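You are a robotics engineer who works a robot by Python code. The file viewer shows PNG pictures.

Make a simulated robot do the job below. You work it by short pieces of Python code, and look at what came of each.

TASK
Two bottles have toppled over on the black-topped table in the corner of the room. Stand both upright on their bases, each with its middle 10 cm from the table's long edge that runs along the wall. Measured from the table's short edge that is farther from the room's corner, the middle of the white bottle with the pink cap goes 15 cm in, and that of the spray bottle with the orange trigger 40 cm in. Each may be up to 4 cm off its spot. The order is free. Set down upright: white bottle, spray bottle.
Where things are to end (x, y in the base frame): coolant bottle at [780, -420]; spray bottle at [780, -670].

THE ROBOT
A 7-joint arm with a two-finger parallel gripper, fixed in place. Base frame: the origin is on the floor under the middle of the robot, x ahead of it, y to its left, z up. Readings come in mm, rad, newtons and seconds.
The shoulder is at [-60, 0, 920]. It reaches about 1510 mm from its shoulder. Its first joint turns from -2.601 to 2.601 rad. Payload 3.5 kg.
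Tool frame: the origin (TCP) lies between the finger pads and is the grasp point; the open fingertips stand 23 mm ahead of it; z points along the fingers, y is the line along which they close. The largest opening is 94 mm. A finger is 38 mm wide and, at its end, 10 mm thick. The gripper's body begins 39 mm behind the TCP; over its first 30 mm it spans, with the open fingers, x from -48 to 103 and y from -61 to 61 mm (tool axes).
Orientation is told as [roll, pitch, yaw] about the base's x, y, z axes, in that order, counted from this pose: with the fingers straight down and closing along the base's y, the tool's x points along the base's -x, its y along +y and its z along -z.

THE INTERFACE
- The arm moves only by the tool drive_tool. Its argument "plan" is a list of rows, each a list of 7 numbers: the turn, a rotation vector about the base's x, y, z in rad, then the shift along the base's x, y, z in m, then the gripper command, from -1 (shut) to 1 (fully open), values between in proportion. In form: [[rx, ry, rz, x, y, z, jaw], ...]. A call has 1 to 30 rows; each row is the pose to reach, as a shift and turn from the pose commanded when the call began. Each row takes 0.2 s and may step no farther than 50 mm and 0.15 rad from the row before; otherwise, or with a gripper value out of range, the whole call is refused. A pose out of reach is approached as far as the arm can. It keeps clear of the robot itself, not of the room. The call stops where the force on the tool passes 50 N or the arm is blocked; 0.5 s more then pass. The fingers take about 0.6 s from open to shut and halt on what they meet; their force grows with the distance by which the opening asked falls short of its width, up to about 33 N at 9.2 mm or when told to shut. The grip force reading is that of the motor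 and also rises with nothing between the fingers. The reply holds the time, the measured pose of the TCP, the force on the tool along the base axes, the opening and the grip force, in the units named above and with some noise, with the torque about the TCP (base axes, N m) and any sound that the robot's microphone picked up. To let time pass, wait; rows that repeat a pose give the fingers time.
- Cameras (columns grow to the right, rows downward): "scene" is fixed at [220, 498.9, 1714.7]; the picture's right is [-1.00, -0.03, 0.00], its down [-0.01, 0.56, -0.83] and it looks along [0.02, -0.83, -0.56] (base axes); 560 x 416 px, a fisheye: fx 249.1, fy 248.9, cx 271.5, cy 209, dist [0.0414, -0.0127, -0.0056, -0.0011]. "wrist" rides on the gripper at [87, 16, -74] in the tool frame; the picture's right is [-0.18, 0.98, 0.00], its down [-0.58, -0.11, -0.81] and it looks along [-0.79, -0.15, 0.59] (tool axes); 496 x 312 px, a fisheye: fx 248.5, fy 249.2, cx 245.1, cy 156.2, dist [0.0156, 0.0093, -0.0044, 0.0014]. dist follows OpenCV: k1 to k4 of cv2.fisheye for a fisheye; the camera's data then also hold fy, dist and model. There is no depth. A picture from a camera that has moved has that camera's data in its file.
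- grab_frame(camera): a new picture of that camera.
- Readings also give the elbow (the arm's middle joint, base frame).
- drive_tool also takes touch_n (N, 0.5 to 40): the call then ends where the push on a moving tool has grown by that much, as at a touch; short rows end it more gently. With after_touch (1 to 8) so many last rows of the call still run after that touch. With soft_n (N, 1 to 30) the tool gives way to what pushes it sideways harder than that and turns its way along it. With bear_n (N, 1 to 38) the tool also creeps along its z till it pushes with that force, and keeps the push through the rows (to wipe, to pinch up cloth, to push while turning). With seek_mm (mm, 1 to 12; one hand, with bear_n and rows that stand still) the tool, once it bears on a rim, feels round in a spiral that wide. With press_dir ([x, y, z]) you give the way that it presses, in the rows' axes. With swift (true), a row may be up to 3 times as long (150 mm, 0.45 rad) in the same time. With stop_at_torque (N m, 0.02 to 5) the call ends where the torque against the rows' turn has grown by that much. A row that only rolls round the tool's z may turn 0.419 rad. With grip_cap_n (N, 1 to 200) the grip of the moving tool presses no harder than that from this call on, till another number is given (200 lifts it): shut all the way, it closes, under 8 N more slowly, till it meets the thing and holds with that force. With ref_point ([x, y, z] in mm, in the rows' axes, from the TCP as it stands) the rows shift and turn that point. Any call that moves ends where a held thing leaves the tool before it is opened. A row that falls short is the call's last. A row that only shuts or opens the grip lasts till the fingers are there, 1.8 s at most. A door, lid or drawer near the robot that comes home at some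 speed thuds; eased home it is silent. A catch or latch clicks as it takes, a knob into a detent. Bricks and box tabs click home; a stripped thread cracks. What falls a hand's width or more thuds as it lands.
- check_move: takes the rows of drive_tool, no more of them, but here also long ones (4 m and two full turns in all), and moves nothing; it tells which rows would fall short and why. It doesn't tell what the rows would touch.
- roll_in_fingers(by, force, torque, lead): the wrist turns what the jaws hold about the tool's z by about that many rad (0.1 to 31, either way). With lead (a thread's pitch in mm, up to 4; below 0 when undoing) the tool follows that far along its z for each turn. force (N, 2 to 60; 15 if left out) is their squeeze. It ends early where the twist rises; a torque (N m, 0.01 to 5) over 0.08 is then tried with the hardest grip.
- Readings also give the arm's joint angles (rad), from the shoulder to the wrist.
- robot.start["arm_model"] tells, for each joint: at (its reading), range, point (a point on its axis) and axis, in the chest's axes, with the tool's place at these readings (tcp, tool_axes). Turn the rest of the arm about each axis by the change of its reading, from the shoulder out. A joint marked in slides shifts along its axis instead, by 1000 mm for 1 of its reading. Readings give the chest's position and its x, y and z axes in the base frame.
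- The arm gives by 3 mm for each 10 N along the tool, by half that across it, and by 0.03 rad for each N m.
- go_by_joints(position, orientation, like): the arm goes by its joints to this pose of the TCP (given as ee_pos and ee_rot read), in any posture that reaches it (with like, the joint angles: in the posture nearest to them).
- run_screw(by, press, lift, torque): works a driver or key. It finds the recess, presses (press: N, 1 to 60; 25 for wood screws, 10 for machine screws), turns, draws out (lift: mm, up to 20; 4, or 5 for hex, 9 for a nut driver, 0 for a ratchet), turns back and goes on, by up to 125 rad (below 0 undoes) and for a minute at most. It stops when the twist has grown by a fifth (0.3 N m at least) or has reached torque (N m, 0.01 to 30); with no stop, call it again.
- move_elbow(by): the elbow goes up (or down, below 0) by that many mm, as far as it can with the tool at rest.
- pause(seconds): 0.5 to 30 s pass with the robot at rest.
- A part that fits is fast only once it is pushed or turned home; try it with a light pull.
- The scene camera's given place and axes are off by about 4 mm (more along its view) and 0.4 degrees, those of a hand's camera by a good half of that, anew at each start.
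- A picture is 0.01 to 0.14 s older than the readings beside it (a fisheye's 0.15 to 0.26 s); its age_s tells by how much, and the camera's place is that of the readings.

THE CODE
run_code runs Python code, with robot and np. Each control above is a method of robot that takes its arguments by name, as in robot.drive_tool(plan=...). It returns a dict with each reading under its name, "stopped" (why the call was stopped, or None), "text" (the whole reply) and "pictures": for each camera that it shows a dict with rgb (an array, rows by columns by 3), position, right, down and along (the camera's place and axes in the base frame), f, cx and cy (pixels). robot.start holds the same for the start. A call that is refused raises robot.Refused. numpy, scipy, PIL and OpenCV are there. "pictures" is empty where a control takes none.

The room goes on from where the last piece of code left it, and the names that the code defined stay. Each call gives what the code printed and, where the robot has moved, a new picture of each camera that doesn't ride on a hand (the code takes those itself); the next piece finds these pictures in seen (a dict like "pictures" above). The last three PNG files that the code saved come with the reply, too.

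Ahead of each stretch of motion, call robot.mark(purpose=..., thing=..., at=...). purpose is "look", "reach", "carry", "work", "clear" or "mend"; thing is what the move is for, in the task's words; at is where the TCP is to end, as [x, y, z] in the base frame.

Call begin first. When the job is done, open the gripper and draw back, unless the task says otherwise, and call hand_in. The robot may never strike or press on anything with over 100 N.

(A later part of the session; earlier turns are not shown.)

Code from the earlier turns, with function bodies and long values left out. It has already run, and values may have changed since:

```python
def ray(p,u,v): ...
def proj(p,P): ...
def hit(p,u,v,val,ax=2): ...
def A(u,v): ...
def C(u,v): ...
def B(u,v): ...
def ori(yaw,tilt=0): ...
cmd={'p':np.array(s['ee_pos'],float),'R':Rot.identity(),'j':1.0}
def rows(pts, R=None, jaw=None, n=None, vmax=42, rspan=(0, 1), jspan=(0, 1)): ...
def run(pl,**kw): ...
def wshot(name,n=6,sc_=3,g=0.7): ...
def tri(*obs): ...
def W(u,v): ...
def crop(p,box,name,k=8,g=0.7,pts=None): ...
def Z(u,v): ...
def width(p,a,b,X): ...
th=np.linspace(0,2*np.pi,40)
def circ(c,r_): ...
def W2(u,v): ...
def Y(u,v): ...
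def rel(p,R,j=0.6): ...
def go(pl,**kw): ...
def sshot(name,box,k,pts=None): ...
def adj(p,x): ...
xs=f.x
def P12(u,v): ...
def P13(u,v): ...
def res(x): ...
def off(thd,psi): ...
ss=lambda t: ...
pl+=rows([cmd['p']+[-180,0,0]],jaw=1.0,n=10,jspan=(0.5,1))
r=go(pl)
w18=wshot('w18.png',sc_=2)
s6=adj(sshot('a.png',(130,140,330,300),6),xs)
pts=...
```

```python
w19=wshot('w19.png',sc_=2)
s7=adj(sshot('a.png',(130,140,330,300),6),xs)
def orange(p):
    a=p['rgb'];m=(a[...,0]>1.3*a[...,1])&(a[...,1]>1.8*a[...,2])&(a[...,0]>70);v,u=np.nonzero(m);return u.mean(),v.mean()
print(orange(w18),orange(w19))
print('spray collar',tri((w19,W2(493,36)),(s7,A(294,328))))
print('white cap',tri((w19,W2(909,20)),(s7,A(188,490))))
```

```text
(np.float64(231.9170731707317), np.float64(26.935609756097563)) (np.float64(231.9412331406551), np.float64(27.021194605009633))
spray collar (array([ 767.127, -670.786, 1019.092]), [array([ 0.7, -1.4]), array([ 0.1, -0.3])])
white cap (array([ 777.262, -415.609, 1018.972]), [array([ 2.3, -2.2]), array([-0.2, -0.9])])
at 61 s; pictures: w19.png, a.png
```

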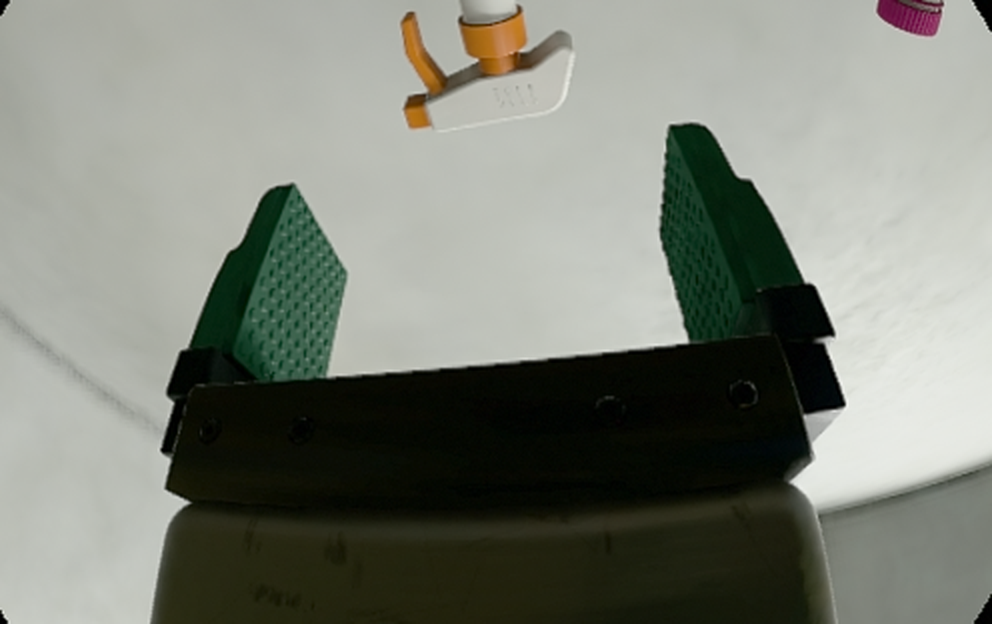

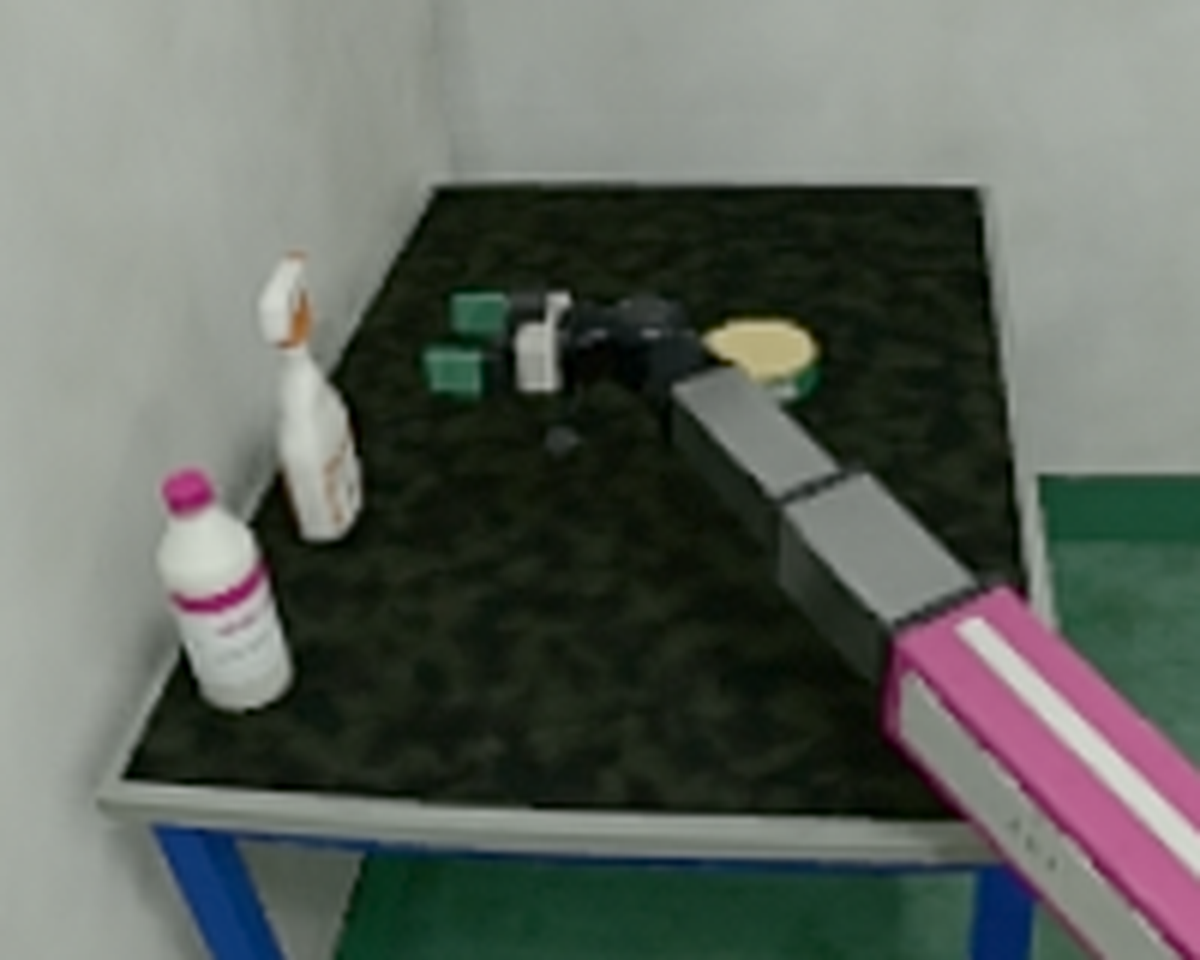

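Request:
hand_in()

```text
Handed in.
```

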